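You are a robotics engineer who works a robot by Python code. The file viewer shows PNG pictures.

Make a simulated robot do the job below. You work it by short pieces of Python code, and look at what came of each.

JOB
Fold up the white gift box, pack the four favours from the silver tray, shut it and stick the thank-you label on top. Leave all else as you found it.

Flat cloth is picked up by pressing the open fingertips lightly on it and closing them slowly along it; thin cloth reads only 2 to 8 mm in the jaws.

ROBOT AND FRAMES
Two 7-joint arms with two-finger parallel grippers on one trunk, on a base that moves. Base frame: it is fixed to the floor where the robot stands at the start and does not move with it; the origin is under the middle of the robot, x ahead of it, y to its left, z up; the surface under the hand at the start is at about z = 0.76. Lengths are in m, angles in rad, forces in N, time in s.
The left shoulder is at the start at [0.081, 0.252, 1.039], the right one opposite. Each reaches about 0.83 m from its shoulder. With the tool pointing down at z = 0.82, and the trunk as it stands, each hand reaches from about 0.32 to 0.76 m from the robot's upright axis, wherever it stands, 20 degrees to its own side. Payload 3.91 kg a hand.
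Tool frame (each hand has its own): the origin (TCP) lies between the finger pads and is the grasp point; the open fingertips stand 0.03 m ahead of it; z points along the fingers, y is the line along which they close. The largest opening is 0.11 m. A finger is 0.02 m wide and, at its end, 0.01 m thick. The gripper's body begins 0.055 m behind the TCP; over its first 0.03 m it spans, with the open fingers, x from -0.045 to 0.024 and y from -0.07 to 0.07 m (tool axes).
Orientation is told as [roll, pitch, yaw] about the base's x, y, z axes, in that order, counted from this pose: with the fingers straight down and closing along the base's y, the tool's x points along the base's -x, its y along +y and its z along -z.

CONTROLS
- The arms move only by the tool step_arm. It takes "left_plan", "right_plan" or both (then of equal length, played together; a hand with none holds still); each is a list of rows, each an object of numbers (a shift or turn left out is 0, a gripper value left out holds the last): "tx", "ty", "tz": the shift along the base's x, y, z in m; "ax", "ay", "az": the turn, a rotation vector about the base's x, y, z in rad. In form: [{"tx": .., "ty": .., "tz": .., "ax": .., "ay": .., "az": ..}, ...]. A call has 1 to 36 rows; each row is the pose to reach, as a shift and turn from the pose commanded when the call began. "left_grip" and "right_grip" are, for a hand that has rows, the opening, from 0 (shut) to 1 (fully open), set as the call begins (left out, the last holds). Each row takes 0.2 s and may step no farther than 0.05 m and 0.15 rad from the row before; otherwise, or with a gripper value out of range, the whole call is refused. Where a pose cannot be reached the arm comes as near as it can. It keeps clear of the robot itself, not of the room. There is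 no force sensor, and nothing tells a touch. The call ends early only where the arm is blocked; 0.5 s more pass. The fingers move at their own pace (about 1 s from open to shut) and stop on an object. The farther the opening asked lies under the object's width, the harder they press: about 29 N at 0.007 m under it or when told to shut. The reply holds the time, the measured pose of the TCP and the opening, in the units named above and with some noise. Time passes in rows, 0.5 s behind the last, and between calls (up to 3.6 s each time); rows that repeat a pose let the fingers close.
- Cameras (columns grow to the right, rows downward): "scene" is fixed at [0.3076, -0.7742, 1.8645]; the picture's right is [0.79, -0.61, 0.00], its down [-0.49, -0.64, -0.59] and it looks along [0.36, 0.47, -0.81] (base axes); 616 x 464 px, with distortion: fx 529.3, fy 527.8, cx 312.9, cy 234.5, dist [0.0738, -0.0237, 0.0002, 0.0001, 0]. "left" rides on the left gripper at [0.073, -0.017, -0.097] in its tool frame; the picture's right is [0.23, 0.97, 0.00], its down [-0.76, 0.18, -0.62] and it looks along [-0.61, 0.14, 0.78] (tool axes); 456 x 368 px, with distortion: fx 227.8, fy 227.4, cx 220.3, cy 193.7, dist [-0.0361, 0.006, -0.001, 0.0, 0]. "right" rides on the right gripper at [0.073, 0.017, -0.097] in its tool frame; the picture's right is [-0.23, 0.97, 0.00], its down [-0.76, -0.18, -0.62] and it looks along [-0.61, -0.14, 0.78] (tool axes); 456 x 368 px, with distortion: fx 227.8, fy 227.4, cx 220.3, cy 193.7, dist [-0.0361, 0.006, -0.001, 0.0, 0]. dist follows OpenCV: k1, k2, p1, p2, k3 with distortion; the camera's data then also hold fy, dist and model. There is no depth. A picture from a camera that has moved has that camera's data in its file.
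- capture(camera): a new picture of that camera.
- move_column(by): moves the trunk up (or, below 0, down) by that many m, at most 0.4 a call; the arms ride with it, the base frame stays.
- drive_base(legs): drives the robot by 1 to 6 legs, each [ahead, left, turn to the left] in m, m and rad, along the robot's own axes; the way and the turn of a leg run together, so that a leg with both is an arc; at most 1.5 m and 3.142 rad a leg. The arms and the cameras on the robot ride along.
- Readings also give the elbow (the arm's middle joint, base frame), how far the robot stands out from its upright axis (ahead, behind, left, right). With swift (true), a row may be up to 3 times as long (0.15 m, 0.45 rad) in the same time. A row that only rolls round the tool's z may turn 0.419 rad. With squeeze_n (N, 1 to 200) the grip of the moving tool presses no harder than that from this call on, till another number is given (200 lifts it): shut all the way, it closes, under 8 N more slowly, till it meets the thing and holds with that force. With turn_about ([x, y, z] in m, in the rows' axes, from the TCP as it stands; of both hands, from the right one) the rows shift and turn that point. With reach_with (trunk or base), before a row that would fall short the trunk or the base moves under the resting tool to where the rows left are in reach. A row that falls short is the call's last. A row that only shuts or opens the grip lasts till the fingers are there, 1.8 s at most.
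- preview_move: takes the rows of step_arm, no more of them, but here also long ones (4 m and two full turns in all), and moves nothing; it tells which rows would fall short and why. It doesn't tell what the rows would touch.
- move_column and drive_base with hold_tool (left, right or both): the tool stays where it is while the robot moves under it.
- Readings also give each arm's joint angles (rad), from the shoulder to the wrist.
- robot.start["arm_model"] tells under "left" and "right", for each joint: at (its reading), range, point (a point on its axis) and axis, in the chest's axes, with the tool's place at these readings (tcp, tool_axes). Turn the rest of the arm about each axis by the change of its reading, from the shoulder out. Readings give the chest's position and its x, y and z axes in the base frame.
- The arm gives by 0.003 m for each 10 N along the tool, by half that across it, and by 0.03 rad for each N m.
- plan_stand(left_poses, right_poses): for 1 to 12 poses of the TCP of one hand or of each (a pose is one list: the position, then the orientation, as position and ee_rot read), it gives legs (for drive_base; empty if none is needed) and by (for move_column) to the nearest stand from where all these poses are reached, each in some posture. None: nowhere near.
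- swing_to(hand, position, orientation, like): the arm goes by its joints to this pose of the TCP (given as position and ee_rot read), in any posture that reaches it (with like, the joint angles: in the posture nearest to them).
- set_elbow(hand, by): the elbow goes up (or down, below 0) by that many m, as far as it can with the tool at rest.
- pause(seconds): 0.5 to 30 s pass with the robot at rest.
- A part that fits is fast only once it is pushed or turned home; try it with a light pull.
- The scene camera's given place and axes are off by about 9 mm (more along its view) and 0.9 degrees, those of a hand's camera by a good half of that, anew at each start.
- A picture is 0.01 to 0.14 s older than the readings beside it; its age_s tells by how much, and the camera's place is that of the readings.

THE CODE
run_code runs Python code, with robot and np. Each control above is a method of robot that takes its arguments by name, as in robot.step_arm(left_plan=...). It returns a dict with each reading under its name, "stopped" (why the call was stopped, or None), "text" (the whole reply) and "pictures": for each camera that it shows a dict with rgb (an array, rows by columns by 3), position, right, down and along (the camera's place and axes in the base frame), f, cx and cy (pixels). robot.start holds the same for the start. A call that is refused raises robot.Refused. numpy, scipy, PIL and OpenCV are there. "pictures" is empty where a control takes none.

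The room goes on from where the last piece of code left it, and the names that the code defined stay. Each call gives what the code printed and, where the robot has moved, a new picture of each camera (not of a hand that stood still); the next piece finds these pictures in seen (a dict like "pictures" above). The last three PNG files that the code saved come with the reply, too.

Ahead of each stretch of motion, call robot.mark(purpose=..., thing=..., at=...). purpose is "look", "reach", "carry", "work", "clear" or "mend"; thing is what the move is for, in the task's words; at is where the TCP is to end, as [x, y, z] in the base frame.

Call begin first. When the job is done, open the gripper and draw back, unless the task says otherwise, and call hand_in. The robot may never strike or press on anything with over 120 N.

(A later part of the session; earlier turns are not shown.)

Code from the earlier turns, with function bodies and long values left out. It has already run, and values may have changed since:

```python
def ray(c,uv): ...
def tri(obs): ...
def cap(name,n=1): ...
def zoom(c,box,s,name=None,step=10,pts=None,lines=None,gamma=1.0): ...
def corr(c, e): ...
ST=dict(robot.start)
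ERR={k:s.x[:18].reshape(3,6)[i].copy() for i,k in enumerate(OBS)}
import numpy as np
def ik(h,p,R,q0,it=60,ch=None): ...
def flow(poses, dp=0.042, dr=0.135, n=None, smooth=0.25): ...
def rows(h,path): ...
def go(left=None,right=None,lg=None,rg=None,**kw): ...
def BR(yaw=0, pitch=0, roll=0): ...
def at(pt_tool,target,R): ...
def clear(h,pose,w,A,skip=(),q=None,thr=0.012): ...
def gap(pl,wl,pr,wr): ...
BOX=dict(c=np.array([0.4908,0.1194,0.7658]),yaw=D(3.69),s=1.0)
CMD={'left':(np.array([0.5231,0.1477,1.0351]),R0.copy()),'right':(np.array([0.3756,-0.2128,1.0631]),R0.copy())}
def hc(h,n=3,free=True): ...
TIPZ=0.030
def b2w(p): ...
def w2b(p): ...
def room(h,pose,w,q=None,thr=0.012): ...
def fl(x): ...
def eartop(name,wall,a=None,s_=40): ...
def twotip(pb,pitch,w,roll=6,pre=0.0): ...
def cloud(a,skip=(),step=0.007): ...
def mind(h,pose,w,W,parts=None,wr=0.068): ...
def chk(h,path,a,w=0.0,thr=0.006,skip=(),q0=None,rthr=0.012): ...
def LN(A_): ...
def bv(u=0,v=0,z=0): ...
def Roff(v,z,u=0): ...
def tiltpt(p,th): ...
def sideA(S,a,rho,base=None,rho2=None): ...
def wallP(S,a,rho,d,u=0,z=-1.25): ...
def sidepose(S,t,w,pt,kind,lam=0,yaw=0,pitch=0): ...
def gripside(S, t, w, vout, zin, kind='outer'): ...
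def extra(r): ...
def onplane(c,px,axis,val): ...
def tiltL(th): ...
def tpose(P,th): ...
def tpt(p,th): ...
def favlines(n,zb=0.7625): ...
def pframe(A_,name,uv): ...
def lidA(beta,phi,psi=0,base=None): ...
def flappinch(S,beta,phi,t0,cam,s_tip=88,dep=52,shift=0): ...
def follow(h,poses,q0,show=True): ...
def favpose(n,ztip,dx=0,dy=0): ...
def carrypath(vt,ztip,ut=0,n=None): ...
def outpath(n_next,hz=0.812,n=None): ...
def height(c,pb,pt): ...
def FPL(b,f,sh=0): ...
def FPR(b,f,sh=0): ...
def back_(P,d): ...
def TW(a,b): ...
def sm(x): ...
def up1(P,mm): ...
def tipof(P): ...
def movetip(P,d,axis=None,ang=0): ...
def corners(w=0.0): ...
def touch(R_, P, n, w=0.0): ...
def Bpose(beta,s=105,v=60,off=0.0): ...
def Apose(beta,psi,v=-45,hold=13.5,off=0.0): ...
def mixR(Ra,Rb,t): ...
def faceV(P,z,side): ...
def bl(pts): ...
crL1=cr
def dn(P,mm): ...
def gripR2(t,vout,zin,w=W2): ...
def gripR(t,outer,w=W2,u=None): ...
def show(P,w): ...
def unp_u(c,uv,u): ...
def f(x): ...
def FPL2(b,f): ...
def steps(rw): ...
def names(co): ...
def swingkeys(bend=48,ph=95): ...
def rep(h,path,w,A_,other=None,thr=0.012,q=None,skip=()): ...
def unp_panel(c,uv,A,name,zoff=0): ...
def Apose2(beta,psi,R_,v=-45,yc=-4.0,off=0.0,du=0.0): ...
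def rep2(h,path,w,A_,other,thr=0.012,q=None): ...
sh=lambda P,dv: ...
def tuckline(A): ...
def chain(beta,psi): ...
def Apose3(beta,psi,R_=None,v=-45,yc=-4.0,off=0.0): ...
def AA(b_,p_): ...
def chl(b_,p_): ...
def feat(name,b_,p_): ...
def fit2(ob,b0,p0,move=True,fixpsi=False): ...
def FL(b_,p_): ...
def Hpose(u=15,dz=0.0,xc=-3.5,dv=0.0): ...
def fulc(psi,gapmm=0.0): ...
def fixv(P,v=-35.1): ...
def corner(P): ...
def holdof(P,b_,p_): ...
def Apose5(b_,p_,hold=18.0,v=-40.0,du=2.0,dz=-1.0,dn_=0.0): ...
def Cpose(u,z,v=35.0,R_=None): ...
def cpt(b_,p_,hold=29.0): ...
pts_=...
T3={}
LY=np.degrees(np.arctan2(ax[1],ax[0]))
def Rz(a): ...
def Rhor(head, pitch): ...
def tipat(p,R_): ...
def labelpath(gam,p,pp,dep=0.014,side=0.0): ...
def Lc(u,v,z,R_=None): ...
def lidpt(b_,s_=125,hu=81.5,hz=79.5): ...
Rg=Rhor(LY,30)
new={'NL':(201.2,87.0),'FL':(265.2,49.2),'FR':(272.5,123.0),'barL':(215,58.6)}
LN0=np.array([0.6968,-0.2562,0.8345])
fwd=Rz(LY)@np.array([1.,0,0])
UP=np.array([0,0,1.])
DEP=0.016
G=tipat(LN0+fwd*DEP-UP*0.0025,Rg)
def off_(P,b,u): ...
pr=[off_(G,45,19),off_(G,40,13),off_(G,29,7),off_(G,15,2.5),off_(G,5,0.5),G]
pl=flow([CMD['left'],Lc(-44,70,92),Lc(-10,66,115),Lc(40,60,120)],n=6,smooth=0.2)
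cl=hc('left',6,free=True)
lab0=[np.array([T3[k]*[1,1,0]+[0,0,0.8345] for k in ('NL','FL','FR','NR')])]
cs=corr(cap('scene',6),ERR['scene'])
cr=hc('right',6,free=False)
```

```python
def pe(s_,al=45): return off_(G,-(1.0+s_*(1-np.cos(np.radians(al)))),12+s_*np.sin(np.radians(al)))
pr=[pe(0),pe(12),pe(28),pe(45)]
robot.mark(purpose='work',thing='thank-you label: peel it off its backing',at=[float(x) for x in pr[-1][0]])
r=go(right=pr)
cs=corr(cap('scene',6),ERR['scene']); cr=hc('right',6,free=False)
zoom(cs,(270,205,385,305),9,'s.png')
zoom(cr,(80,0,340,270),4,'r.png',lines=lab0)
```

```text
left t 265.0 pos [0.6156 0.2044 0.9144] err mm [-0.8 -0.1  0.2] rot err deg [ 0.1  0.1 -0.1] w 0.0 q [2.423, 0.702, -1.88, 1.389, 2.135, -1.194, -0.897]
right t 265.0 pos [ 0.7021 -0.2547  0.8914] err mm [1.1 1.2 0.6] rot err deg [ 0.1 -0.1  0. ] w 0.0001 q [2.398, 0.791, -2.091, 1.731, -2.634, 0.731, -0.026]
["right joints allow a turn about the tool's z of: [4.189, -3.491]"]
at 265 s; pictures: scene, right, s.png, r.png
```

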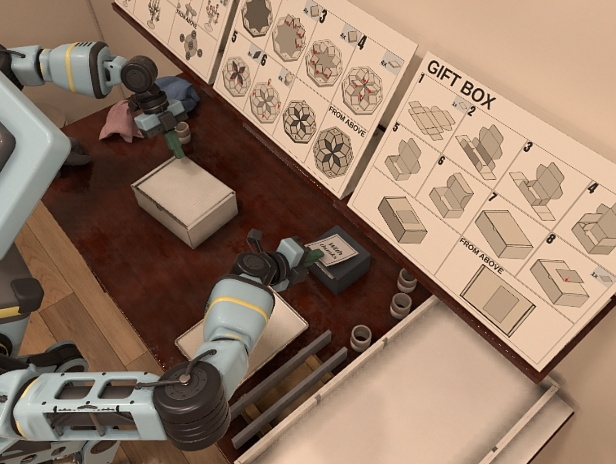

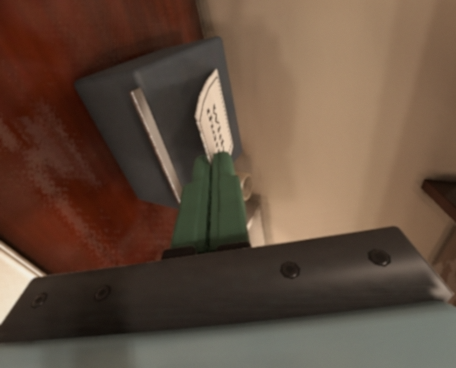

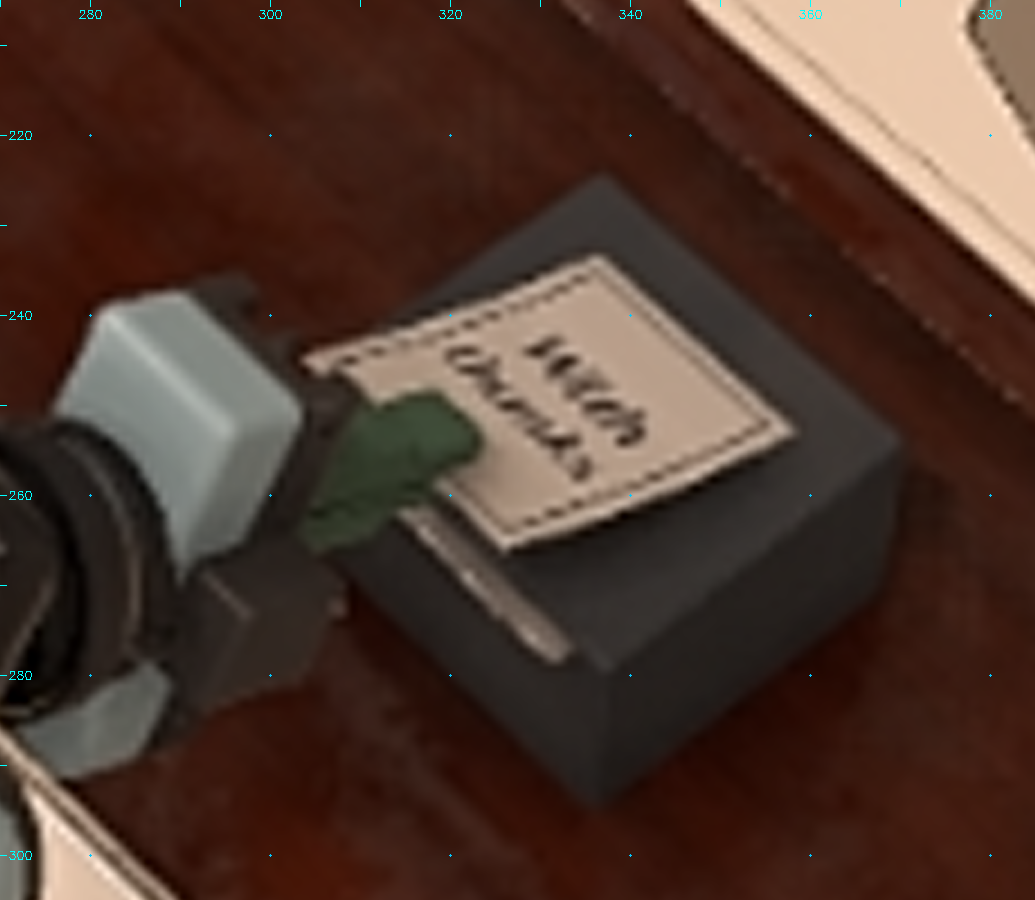

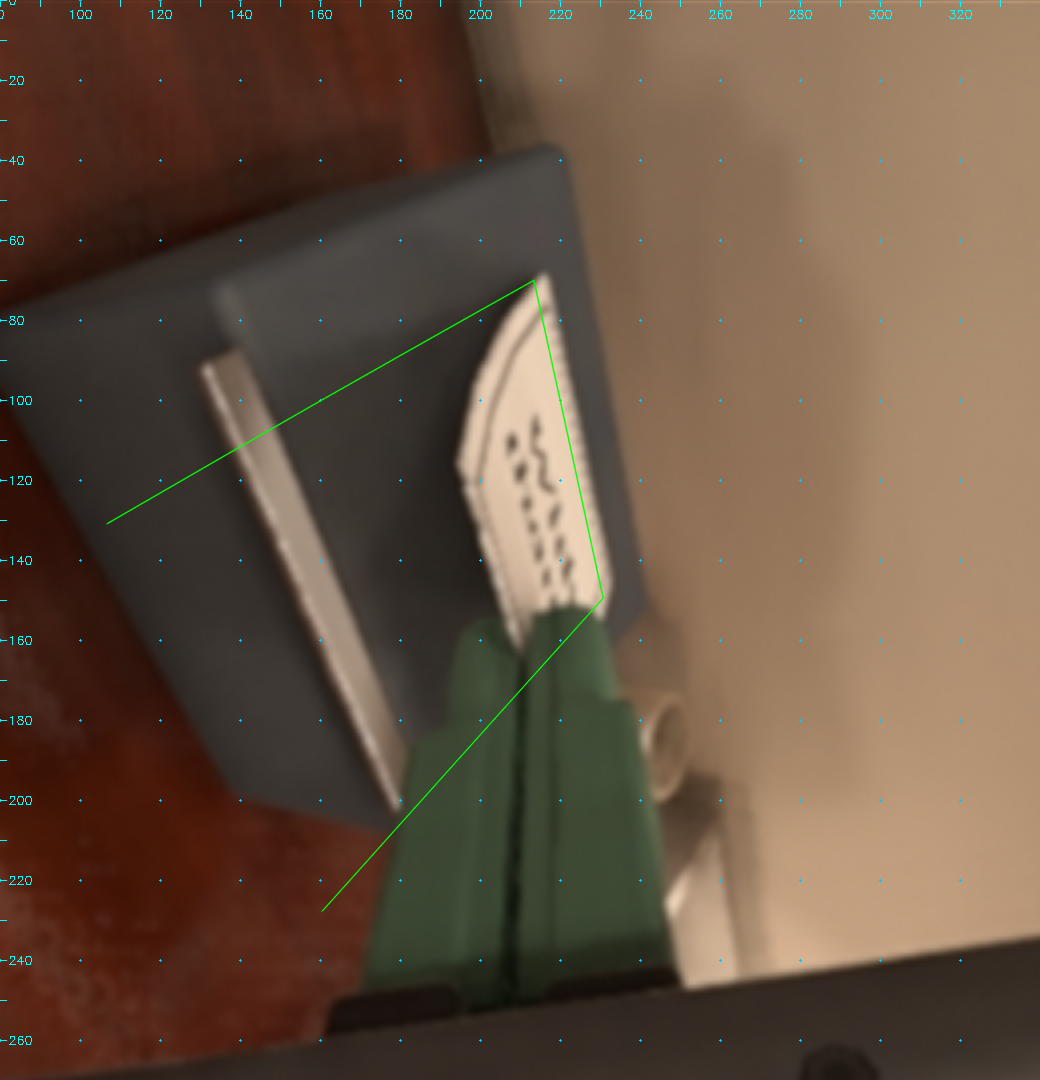

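```python
by=np.degrees(BOX['yaw'])
Rp=Rhor(by,24)
HOV=tipat(b2w(np.array([-44,-20,166.])),Rp)
t0=tipof(CMD['right'])
pr=flow([CMD['right'],tipat(t0+np.array([0.006,0,0.040]),Rg),tipat(t0+np.array([-0.03,0.06,0.062]),mixR(Rg,Rp,0.15)),tipat((0.585,0.0,0.938),mixR(Rg,Rp,0.7)),HOV],n=15,smooth=0.2)
q=np.array(ST['right_joint angles'])
for P in pr:
    q,e=ik('right',P[0],P[1],q); print(np.round(tipof(P),3),gap(CMD['left'],0,P,0),room('right',P,0,q,0.025),[(x,y,float(z)) for x,y,z in clear('right',P,0,lidA(92,88,88),q=q,thr=0.03)])
print(steps(rows('right',pr)),robot.preview_move(right_plan=rows('right',pr))['text'][:200])
robot.mark(purpose='carry',thing='thank-you label',at=[float(x) for x in HOV[0]])
r=go(right=pr)
cs=corr(cap('scene',6),ERR['scene']); cl=hc('left',6,free=True); cr=hc('right',6,free=True)
zoom(cs,(115,130,255,260),8,'s.png')
zoom(cl,(0,0,456,368),2.5,'l.png')
zoom(cr,(0,0,456,368),2.5,'r.png')
```

```text
[ 0.729 -0.254  0.893] 341.2 [] []
[ 0.727 -0.245  0.918] 332.4 [] []
[ 0.712 -0.219  0.929] 306.6 [] []
[ 0.696 -0.192  0.937] 278.8 [] []
[ 0.679 -0.163  0.938] 250.0 [] []
[ 0.663 -0.134  0.938] 222.1 [] []
[ 0.646 -0.106  0.938] 195.3 [] []
[ 0.629 -0.077  0.938] 170.3 [] []
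[ 0.613 -0.048  0.938] 148.0 [] []
[ 0.596 -0.019  0.938] 130.1 [] []
[0.581 0.01  0.937] 117.0 [] []
[0.568 0.04  0.935] 108.6 [] []
[0.556 0.069 0.932] 106.4 [] []
[0.546 0.093 0.93 ] 86.1 [] []
[0.541 0.104 0.929] 78.2 [] []
(np.float64(0.033), 0.014) every row is in reach
left t 268.5 pos [0.6157 0.2044 0.914 ] err mm [-0.7 -0.1 -0.2] rot err deg [ 0.1  0.1 -0.1] w 0.0 q [2.443, 0.698, -1.909, 1.389, 2.157, -1.183, -0.906]
right t 268.5 pos [0.5146 0.0991 0.9402] err mm [ 0.1  0.9 -1.2] rot err deg [0.1 0.  0.1] w 0.0001 q [2.433, -0.009, -1.871, 1.937, -2.552, 1.499, 0.384]
["right joints allow a turn about the tool's z of: [2.967, -1.396]"]
at 268 s; pictures: scene, right, s.png, l.png, r.png
```

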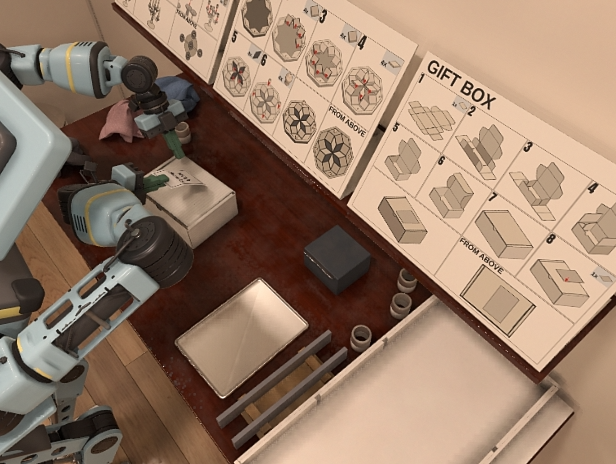

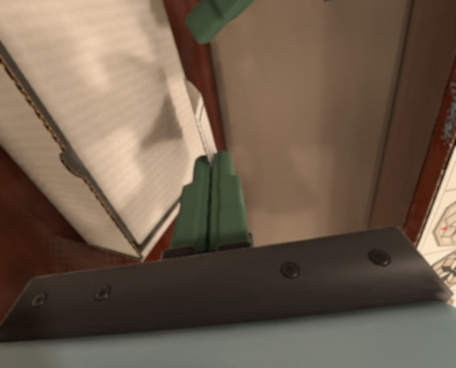

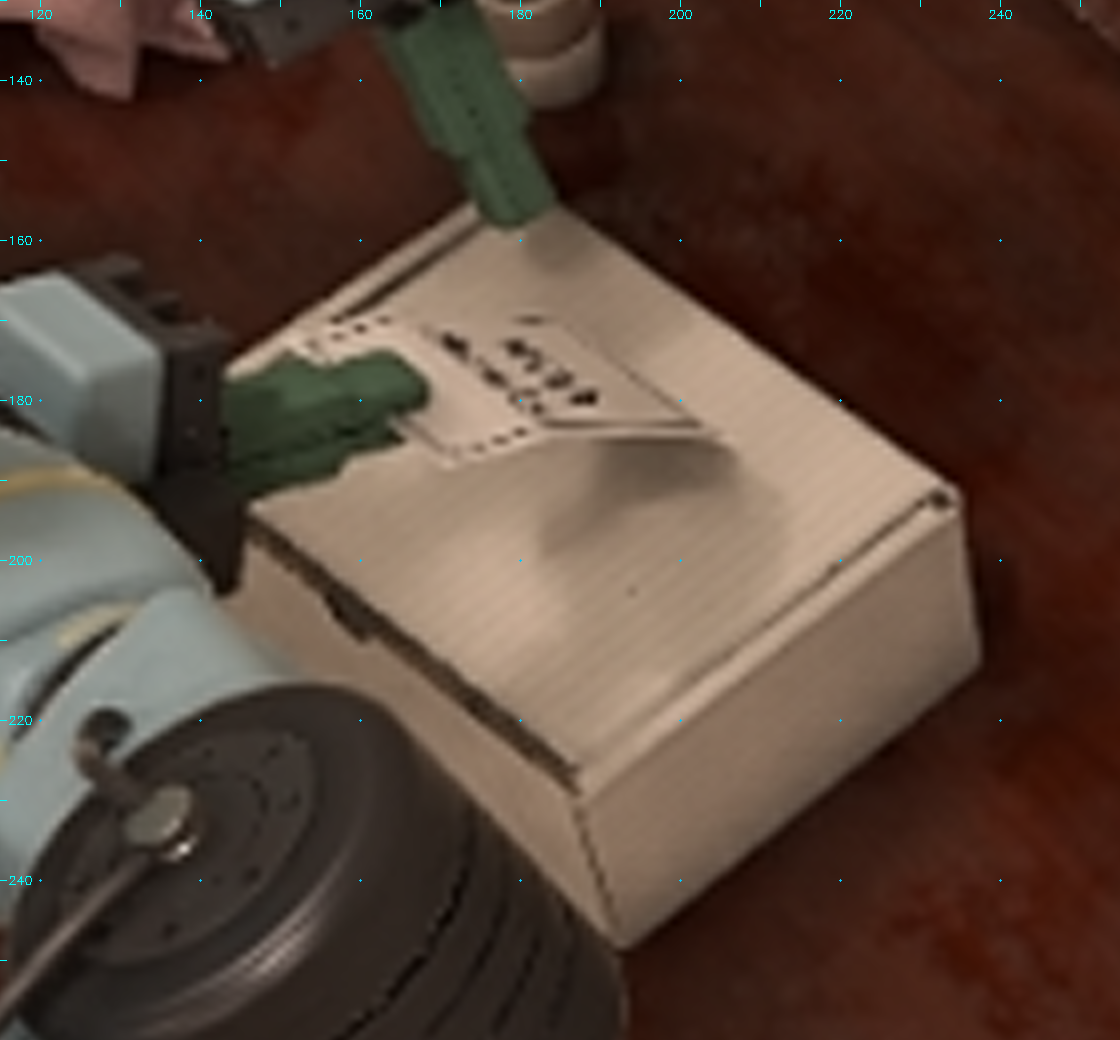

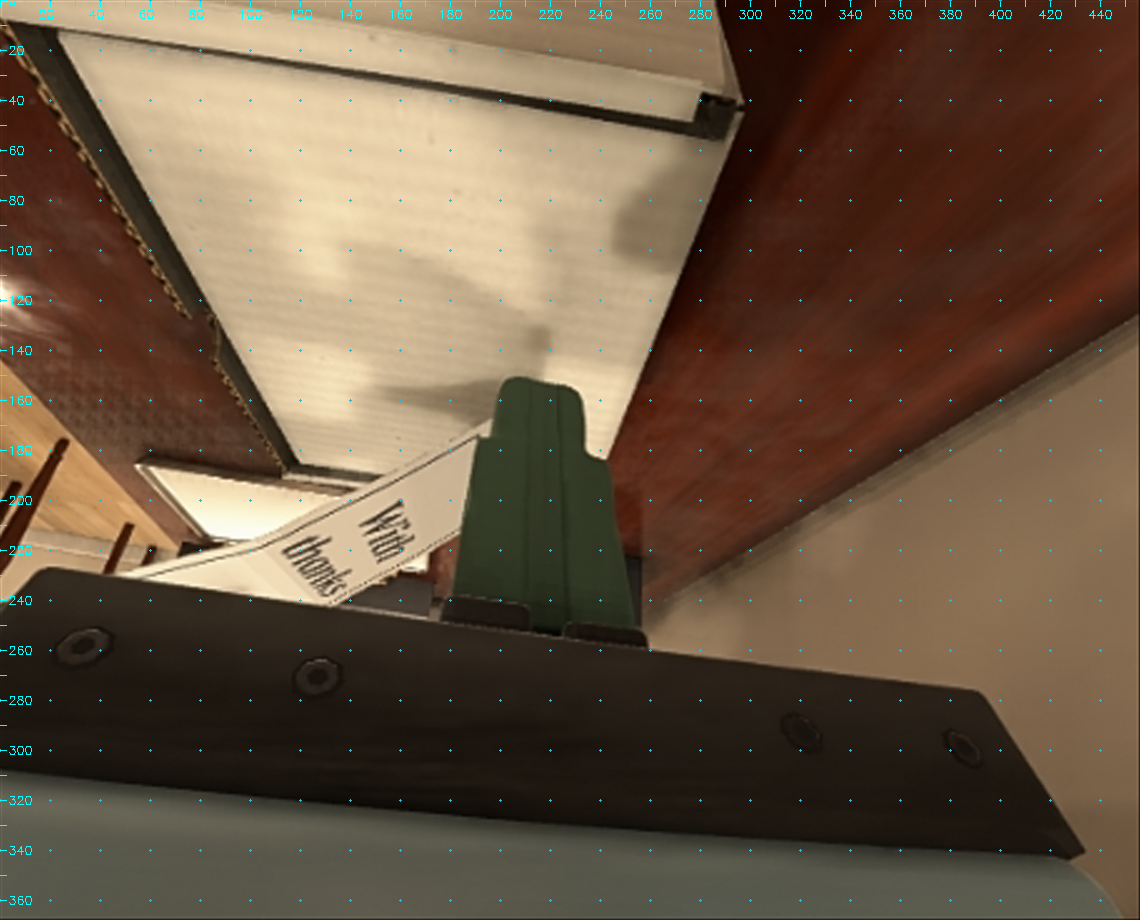

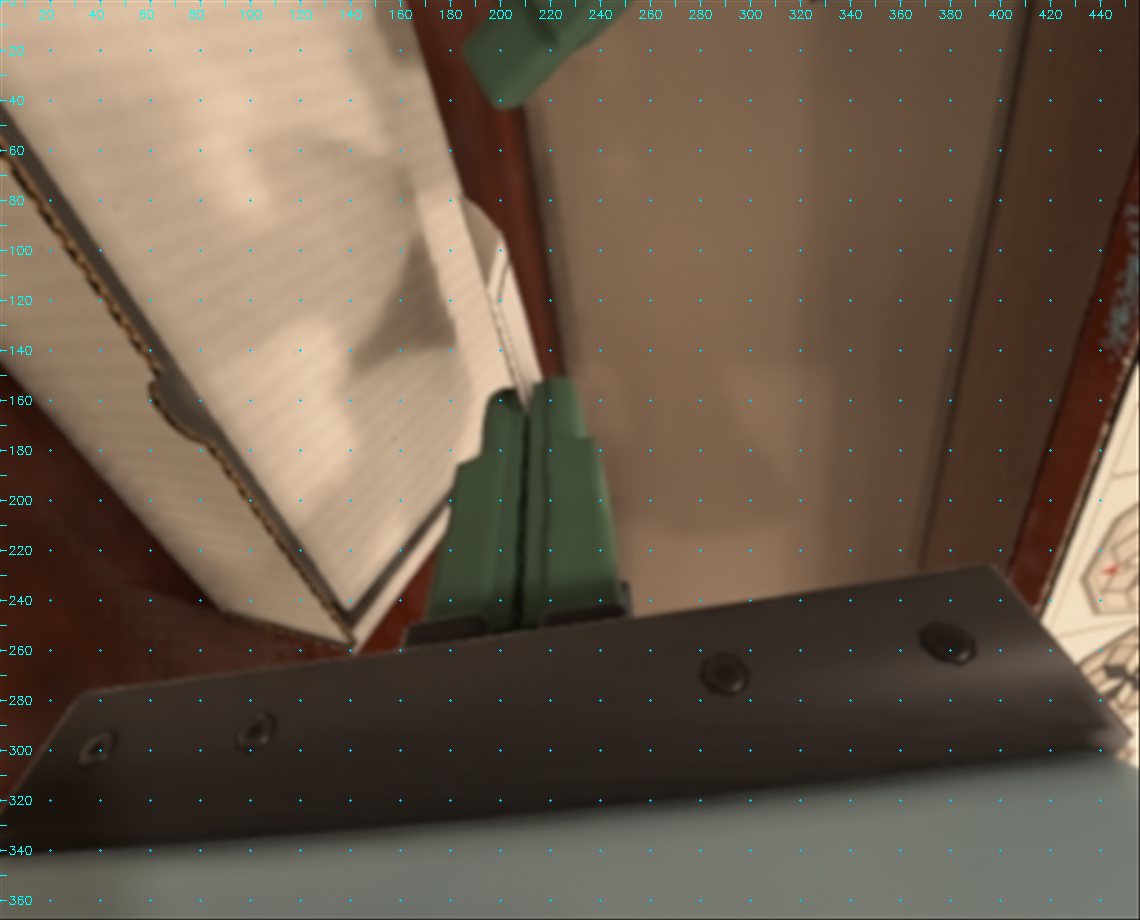

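```python
cs=corr(cap('scene',12),ERR['scene']); cr=hc('right',8,free=True)
zoom(cs,(145,160,215,195),16,'s.png',step=5,gamma=1.6)
zoom(cr,(140,50,230,175),9,'r.png',step=5,gamma=1.6)
def unp_v(c,uv,v):
    d=ray(c,uv); d=d[-1] if isinstance(d,tuple) else d
    p0=np.array(c['position']); a=w2b(p0); b=w2b(p0+np.array(d)*0.1); t=(v-a[1])/(b[1]-a[1]); return np.round(a+(b-a)*t,1)
for uv in [(48,230),(102,215.5),(150,191),(196,167.5)]: print('L left edge',unp_v(cl,uv,18.3))
for uv in [(171,188.5),(182,185),(205.3,184.3)]: print('S right edge',unp_v(cs,uv,-58.3))
print('S FL',unp_v(cs,(181.5,168.3),18.3))
for uv in [(195,116),(201,93)]: print('R left edge',unp_v(cr,uv,18.3))
```

```text
L left edge [-53.3  18.3 170.2]
L left edge [-22.8  18.3 155.9]
L left edge [  4.6  18.3 132.9]
L left edge [ 34.8  18.3 107.5]
S right edge [-56.9 -58.3 173.4]
S right edge [-27.6 -58.3 161. ]
S right edge [ 34.2 -58.3 111.9]
S FL [ 25.8  18.3 121.3]
R left edge [-58.7  18.3 171.6]
R left edge [-21.   18.3 155.2]
at 268 s; pictures: s.png, r.png
```

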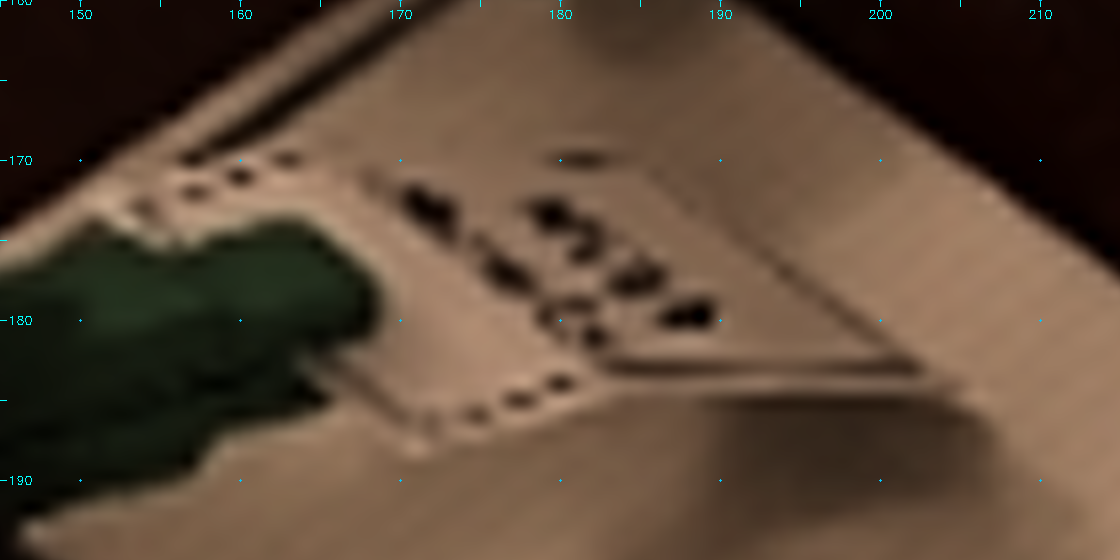

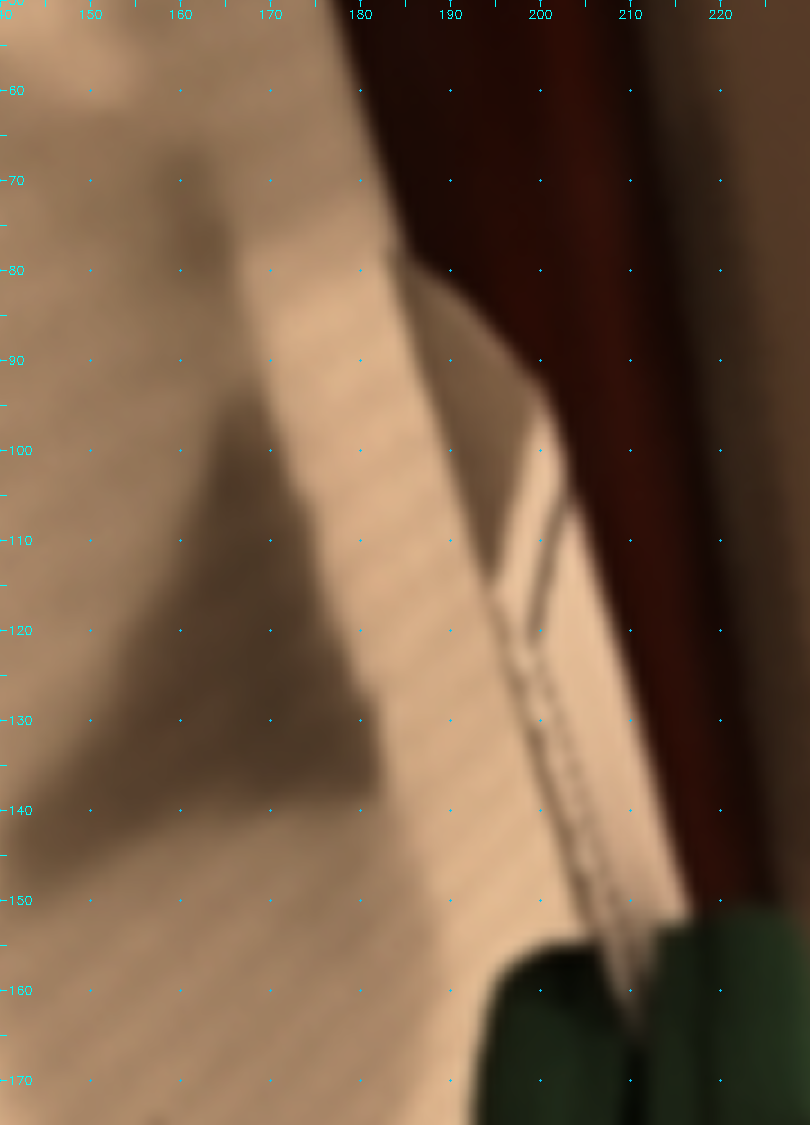

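```python
def lidz(u): return 79.0-(81.5-u)*np.tan(np.radians(2.0))
def Rt(u,z): return tipat(b2w(np.array([u,-20.0,z])),Rp)
FE=np.array([60.0,78.4])
pr=[Rt(-38,162),Rt(-27,151),Rt(-20.5,138.5)]
for a_,c_ in [(31,99.0),(24,98.8),(17,98.6),(11,98.3),(6.6,98.0)]:
    pr.append(Rt(FE[0]-c_*np.cos(np.radians(a_)),FE[1]+c_*np.sin(np.radians(a_))))
print([show(P,0)[0][[0,2]] for P in pr])
RP=BR(-90,-2,-25)
def Lp(u,dz,v=-20.0): return at(np.array([0.010,0,TIPZ]),b2w(np.array([u,v,lidz(u)+dz])),RP)
L0=CMD['left']
pl=[L0,L0]+flow([L0,Lp(43,42,v=25),Lp(41,26,v=-16),Lp(41,5)],n=7,smooth=0.2)+[Lp(41,-0.5),Lp(41,-4.5,v=-20.8)]
pr=pr+[pr[-1]]*(len(pl)-len(pr))
Ak=lidA(92,88,88)
for a,b in zip(pl,pr): print(show(a,0)[0],gap(a,0,b,0),[(x,y,float(z)) for x,y,z in clear('right',b,0.006,Ak,thr=0.012)],room('right',b,0.0,None,0.02))
print(steps(rows('left',pl)),steps(rows('right',pr)),robot.preview_move(left_plan=rows('left',pl),right_plan=rows('right',pr))['text'][:300])
```

```text
[array([-38., 162.]), array([-27., 151.]), array([-20.5, 138.5]), array([-24.9, 129.4]), array([-30.3, 118.6]), array([-34.3, 107.2]), array([-36.5,  97.2]), array([-37.4,  89.7])]
[ 48.   50.2 124.2] 77.0 [] []
[ 48.   50.2 124.2] 78.5 [] []
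[ 46.7  40.9 124.1] 61.6 [] []
[ 44.3  23.9 123.3] 50.6 [] []
[ 42.7   6.9 119.8] 49.9 [] []
[ 41.7  -9.8 113.3] 52.8 [] []
[ 41.2 -22.5 103.5] 54.3 [] []
[ 41.  -27.6  92.3] 54.6 [('F', 'g-', 7.4), ('lid', 'f-', 5.0), ('lid', 'g-', 8.8), ('tuck', 'g-', 8.8)] []
[ 41.  -29.   86.8] 52.5 [('F', 'g-', 7.4), ('lid', 'f-', 5.0), ('lid', 'g-', 8.8), ('tuck', 'g-', 8.8)] []
[ 41.  -29.   81.3] 47.8 [('F', 'g-', 7.4), ('lid', 'f-', 5.0), ('lid', 'g-', 8.8), ('tuck', 'g-', 8.8)] []
[ 41.  -29.8  77.3] 44.3 [('F', 'g-', 7.4), ('lid', 'f-', 5.0), ('lid', 'g-', 8.8), ('tuck', 'g-', 8.8)] []
(np.float64(0.0181), 0.052) (np.float64(0.0157), 0.0) every row is in reach
at 268 s; pictures: scene
```

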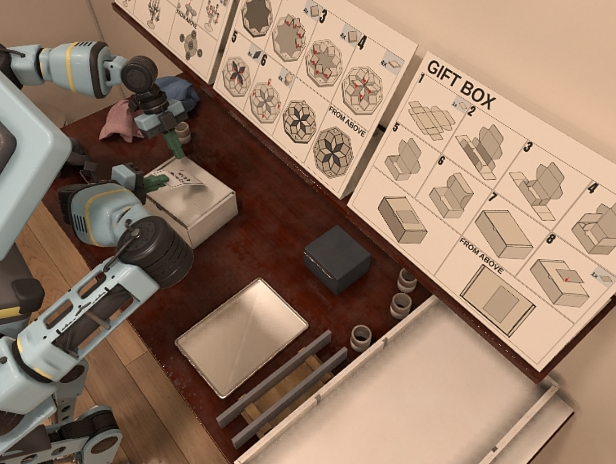

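```python
robot.mark(purpose='carry',thing='thank-you label',at=[float(x) for x in pr[-1][0]])
r=go(left=pl,right=pr)
cs=corr(cap('scene',8),ERR['scene']); cl=hc('left',6,free=False); cr=hc('right',6,free=True)
tgt=[np.array([b2w(np.array([u,v,lidz(u)])) for u,v in [(60,18.3),(60,-58.3),(-55,-58.3),(-55,18.3),(60,18.3)]])]
zoom(cs,(115,130,255,260),8,'s.png')
zoom(cl,(0,0,456,368),2.5,'l.png',lines=tgt)
zoom(cr,(0,0,456,368),2.5,'r.png',lines=tgt)
```

```text
left t 270.9 pos [0.6241 0.1241 0.8718] err mm [0.5 0.4 4.9] rot err deg [-0.2 -0.3 -0.2] w 0.0 q [2.393, 0.546, -1.958, 1.429, 2.053, -0.962, -0.644]
right t 270.9 pos [0.5207 0.0996 0.8656] err mm [-0.4  0.1  1.1] rot err deg [ 0.1 -0.1  0.1] w 0.0001 q [2.299, -0.052, -2.005, 1.871, -2.707, 1.478, 0.471]
["left joints allow a turn about the tool's z of: [2.443, -4.014]", "right joints allow a turn about the tool's z of: [2.793, -0.698]"]
at 271 s; pictures: scene, right, left, s.png, l.png, r.png
```

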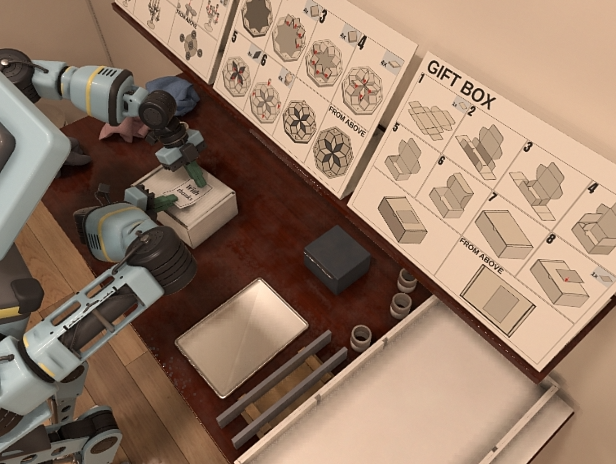

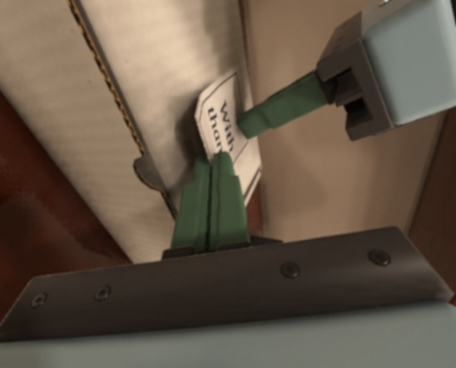

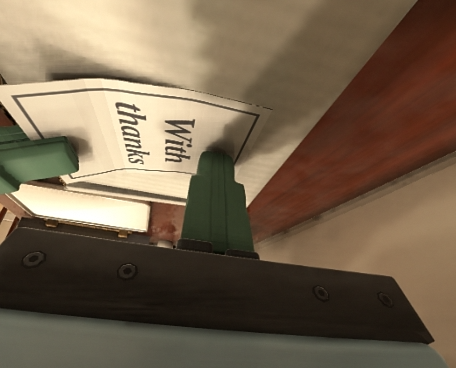

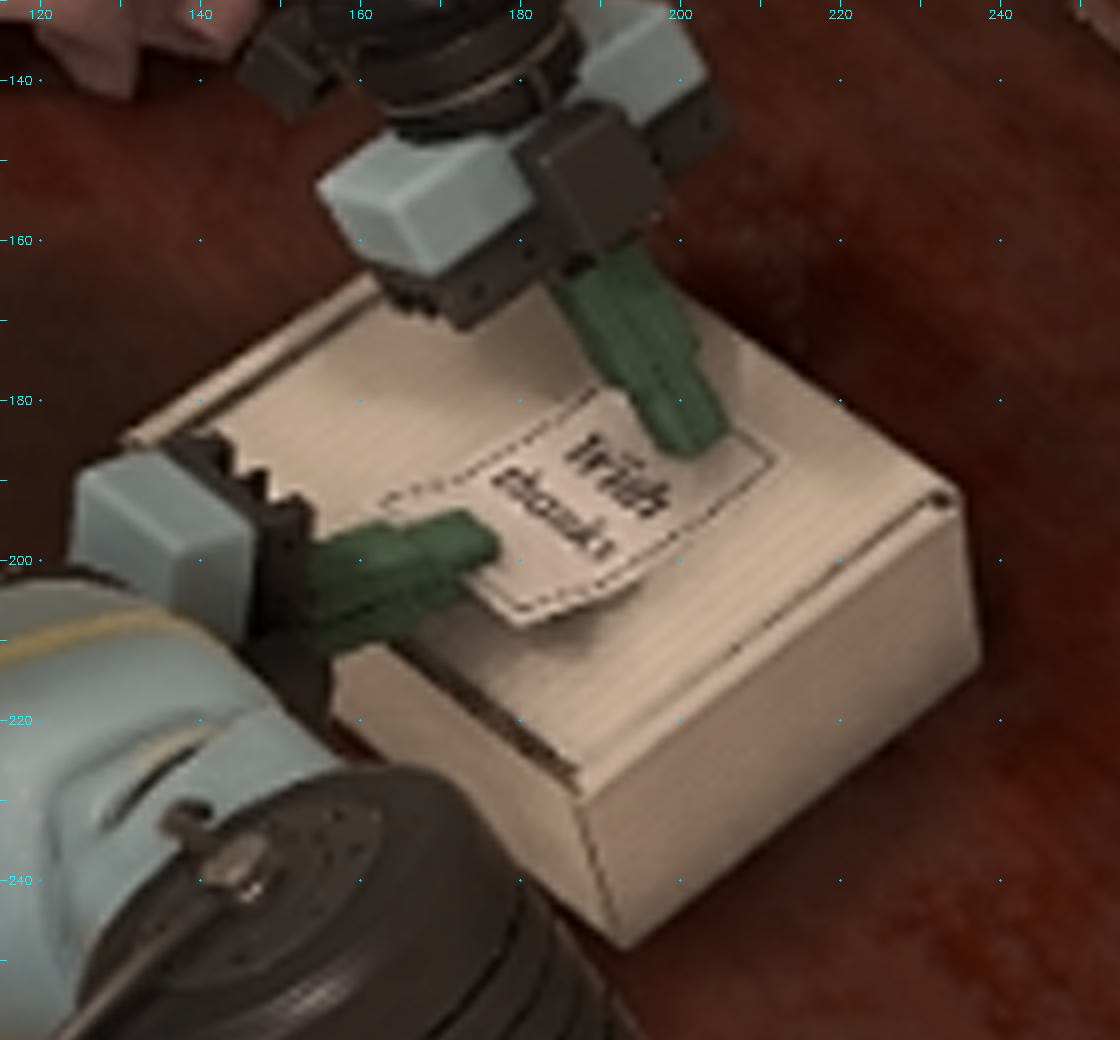

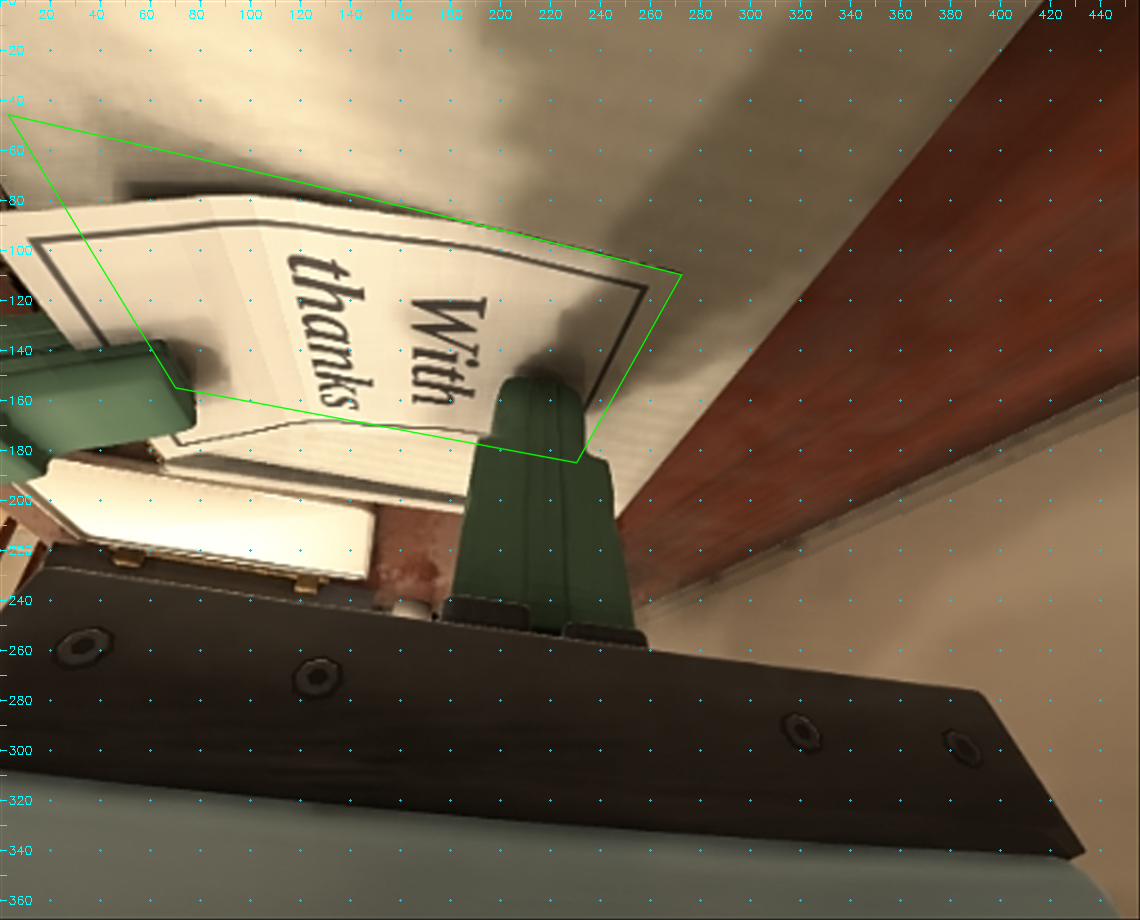

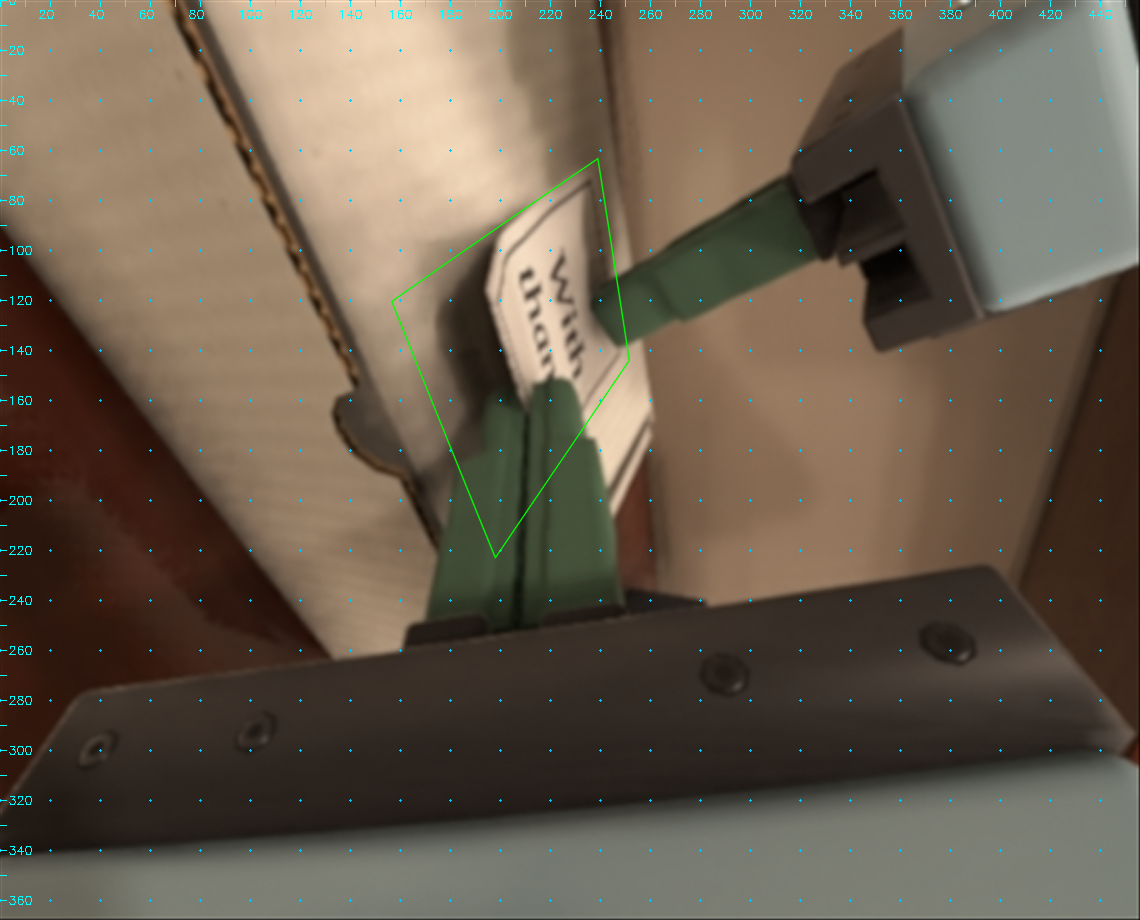

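```python
Rn=CMD['right']
Rw=Rhor(by+8,40)
pr=[Rn,back_(Rn,0.010),back_(Rn,0.026)]+flow([back_(Rn,0.026),tipat(b2w(np.array([-78,-45,125.])),mixR(Rp,Rw,0.3)),tipat((0.515,-0.07,0.93),Rw)],n=7,smooth=0.2)
Ln=CMD['left']
pl=[Ln]*4+[Lp(39,7),Lp(20,12),Lp(3.5,6),Lp(2.5,-1),Lp(2.5,-4.8,v=-20.8),Lp(1,7),Lp(-18,13),Lp(-35,6),Lp(-36,-1),Lp(-36,-4.8,v=-20.8)]
pr=pr+[pr[-1]]*(len(pl)-len(pr))
for a,b in zip(pl,pr): print(show(a,0)[0],show(b,0)[0],gap(a,0,b,0.007),[(x,y,float(z)) for x,y,z in clear('right',b,0.007,Ak,thr=0.008)])
print(steps(rows('left',pl)),steps(rows('right',pr)),robot.preview_move(left_plan=rows('left',pl),right_plan=rows('right',pr))['text'][:300])
```

```text
[ 41.  -29.8  77.3] [-37.4 -20.   89.7] 41.1 [('F', 'g-', 6.9), ('lid', 'f-', 4.6)]
[ 41.  -29.8  77.3] [-46.4 -20.   93.7] 43.5 [('F', 'g-', 7.1)]
[ 41.  -29.8  77.3] [-60.9 -20.  100.2] 48.6 []
[ 41.  -29.8  77.3] [-68.6 -31.3 111.3] 48.6 []
[ 39.  -29.   88.7] [-79.6 -55.5 127.6] 59.3 []
[ 20. -29.  93.] [-85.8 -86.  137.3] 62.1 []
[  3.5 -29.   86.5] [ -91.7 -117.   146.7] 77.1 []
[  2.5 -29.   79.4] [ -97.7 -147.9  156. ] 105.3 []
[  2.5 -29.8  75.6] [-102.5 -172.7  163.5] 129.7 []
[  1.  -29.   87.4] [-104.7 -183.5  166.8] 141.2 []
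[-18.  -29.   92.7] [-104.7 -183.5  166.8] 129.5 []
[-35.  -29.   85.1] [-104.7 -183.5  166.8] 121.6 []
[-36.  -29.   78.1] [-104.7 -183.5  166.8] 124.9 []
[-36.  -29.8  74.3] [-104.7 -183.5  166.8] 126.8 []
(np.float64(0.0199), 0.0) (np.float64(0.0337), 0.067) every row is in reach
at 271 s; pictures: scene
```

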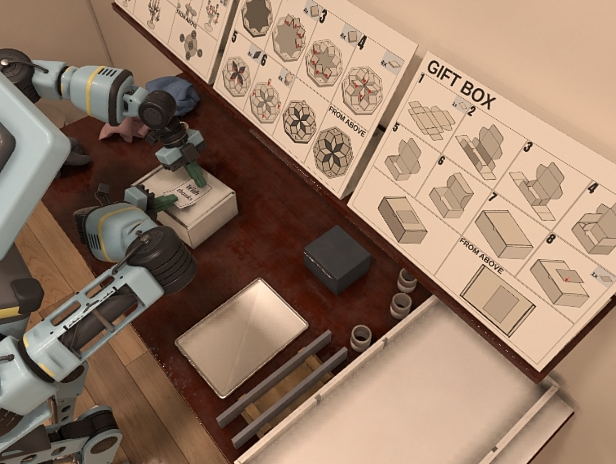

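```python
pm=Lp(2.5,-4.8,v=-20.8); pn=Lp(-36,-5.3,v=-20.8)
pl=[Ln]*4+[Lp(39,7),Lp(20,12),Lp(3.5,6),Lp(2.5,-1),pm,pm,pm,Lp(1,7),Lp(-20,16),Lp(-35.5,9),Lp(-36,-1),pn]
robot.mark(purpose='work',thing='thank-you label: press it on',at=[float(x) for x in pn[0]])
r=go(left=pl,right=pr[:10],rg=0.007/0.11)
cs=corr(cap('scene',8),ERR['scene']); cl=hc('left',6,free=False); cr=hc('right',4,free=True)
zoom(cs,(115,130,255,260),8,'s.png')
zoom(cl,(0,0,456,368),2.5,'l.png',lines=tgt)
```

```text
left t 275.6 pos [0.5461 0.1092 0.8691] err mm [-1.5  1.3  5.7] rot err deg [-0.  -0.1 -0.2] w 0.0 q [2.489, 0.635, -2.035, 1.782, 1.923, -0.845, -0.379]
right t 275.6 pos [ 0.4948 -0.0787  0.9493] err mm [ 1.4 -0.9  0. ] rot err deg [ 0.2 -0.3  0.1] w 0.0062 q [2.585, 0.627, -1.922, 2.342, -2.307, 1.157, 0.058]
["left joints allow a turn about the tool's z of: [2.618, -3.84]", "right joints allow a turn about the tool's z of: [4.014, -3.316]"]
at 276 s; pictures: scene, right, left, s.png, l.png
```

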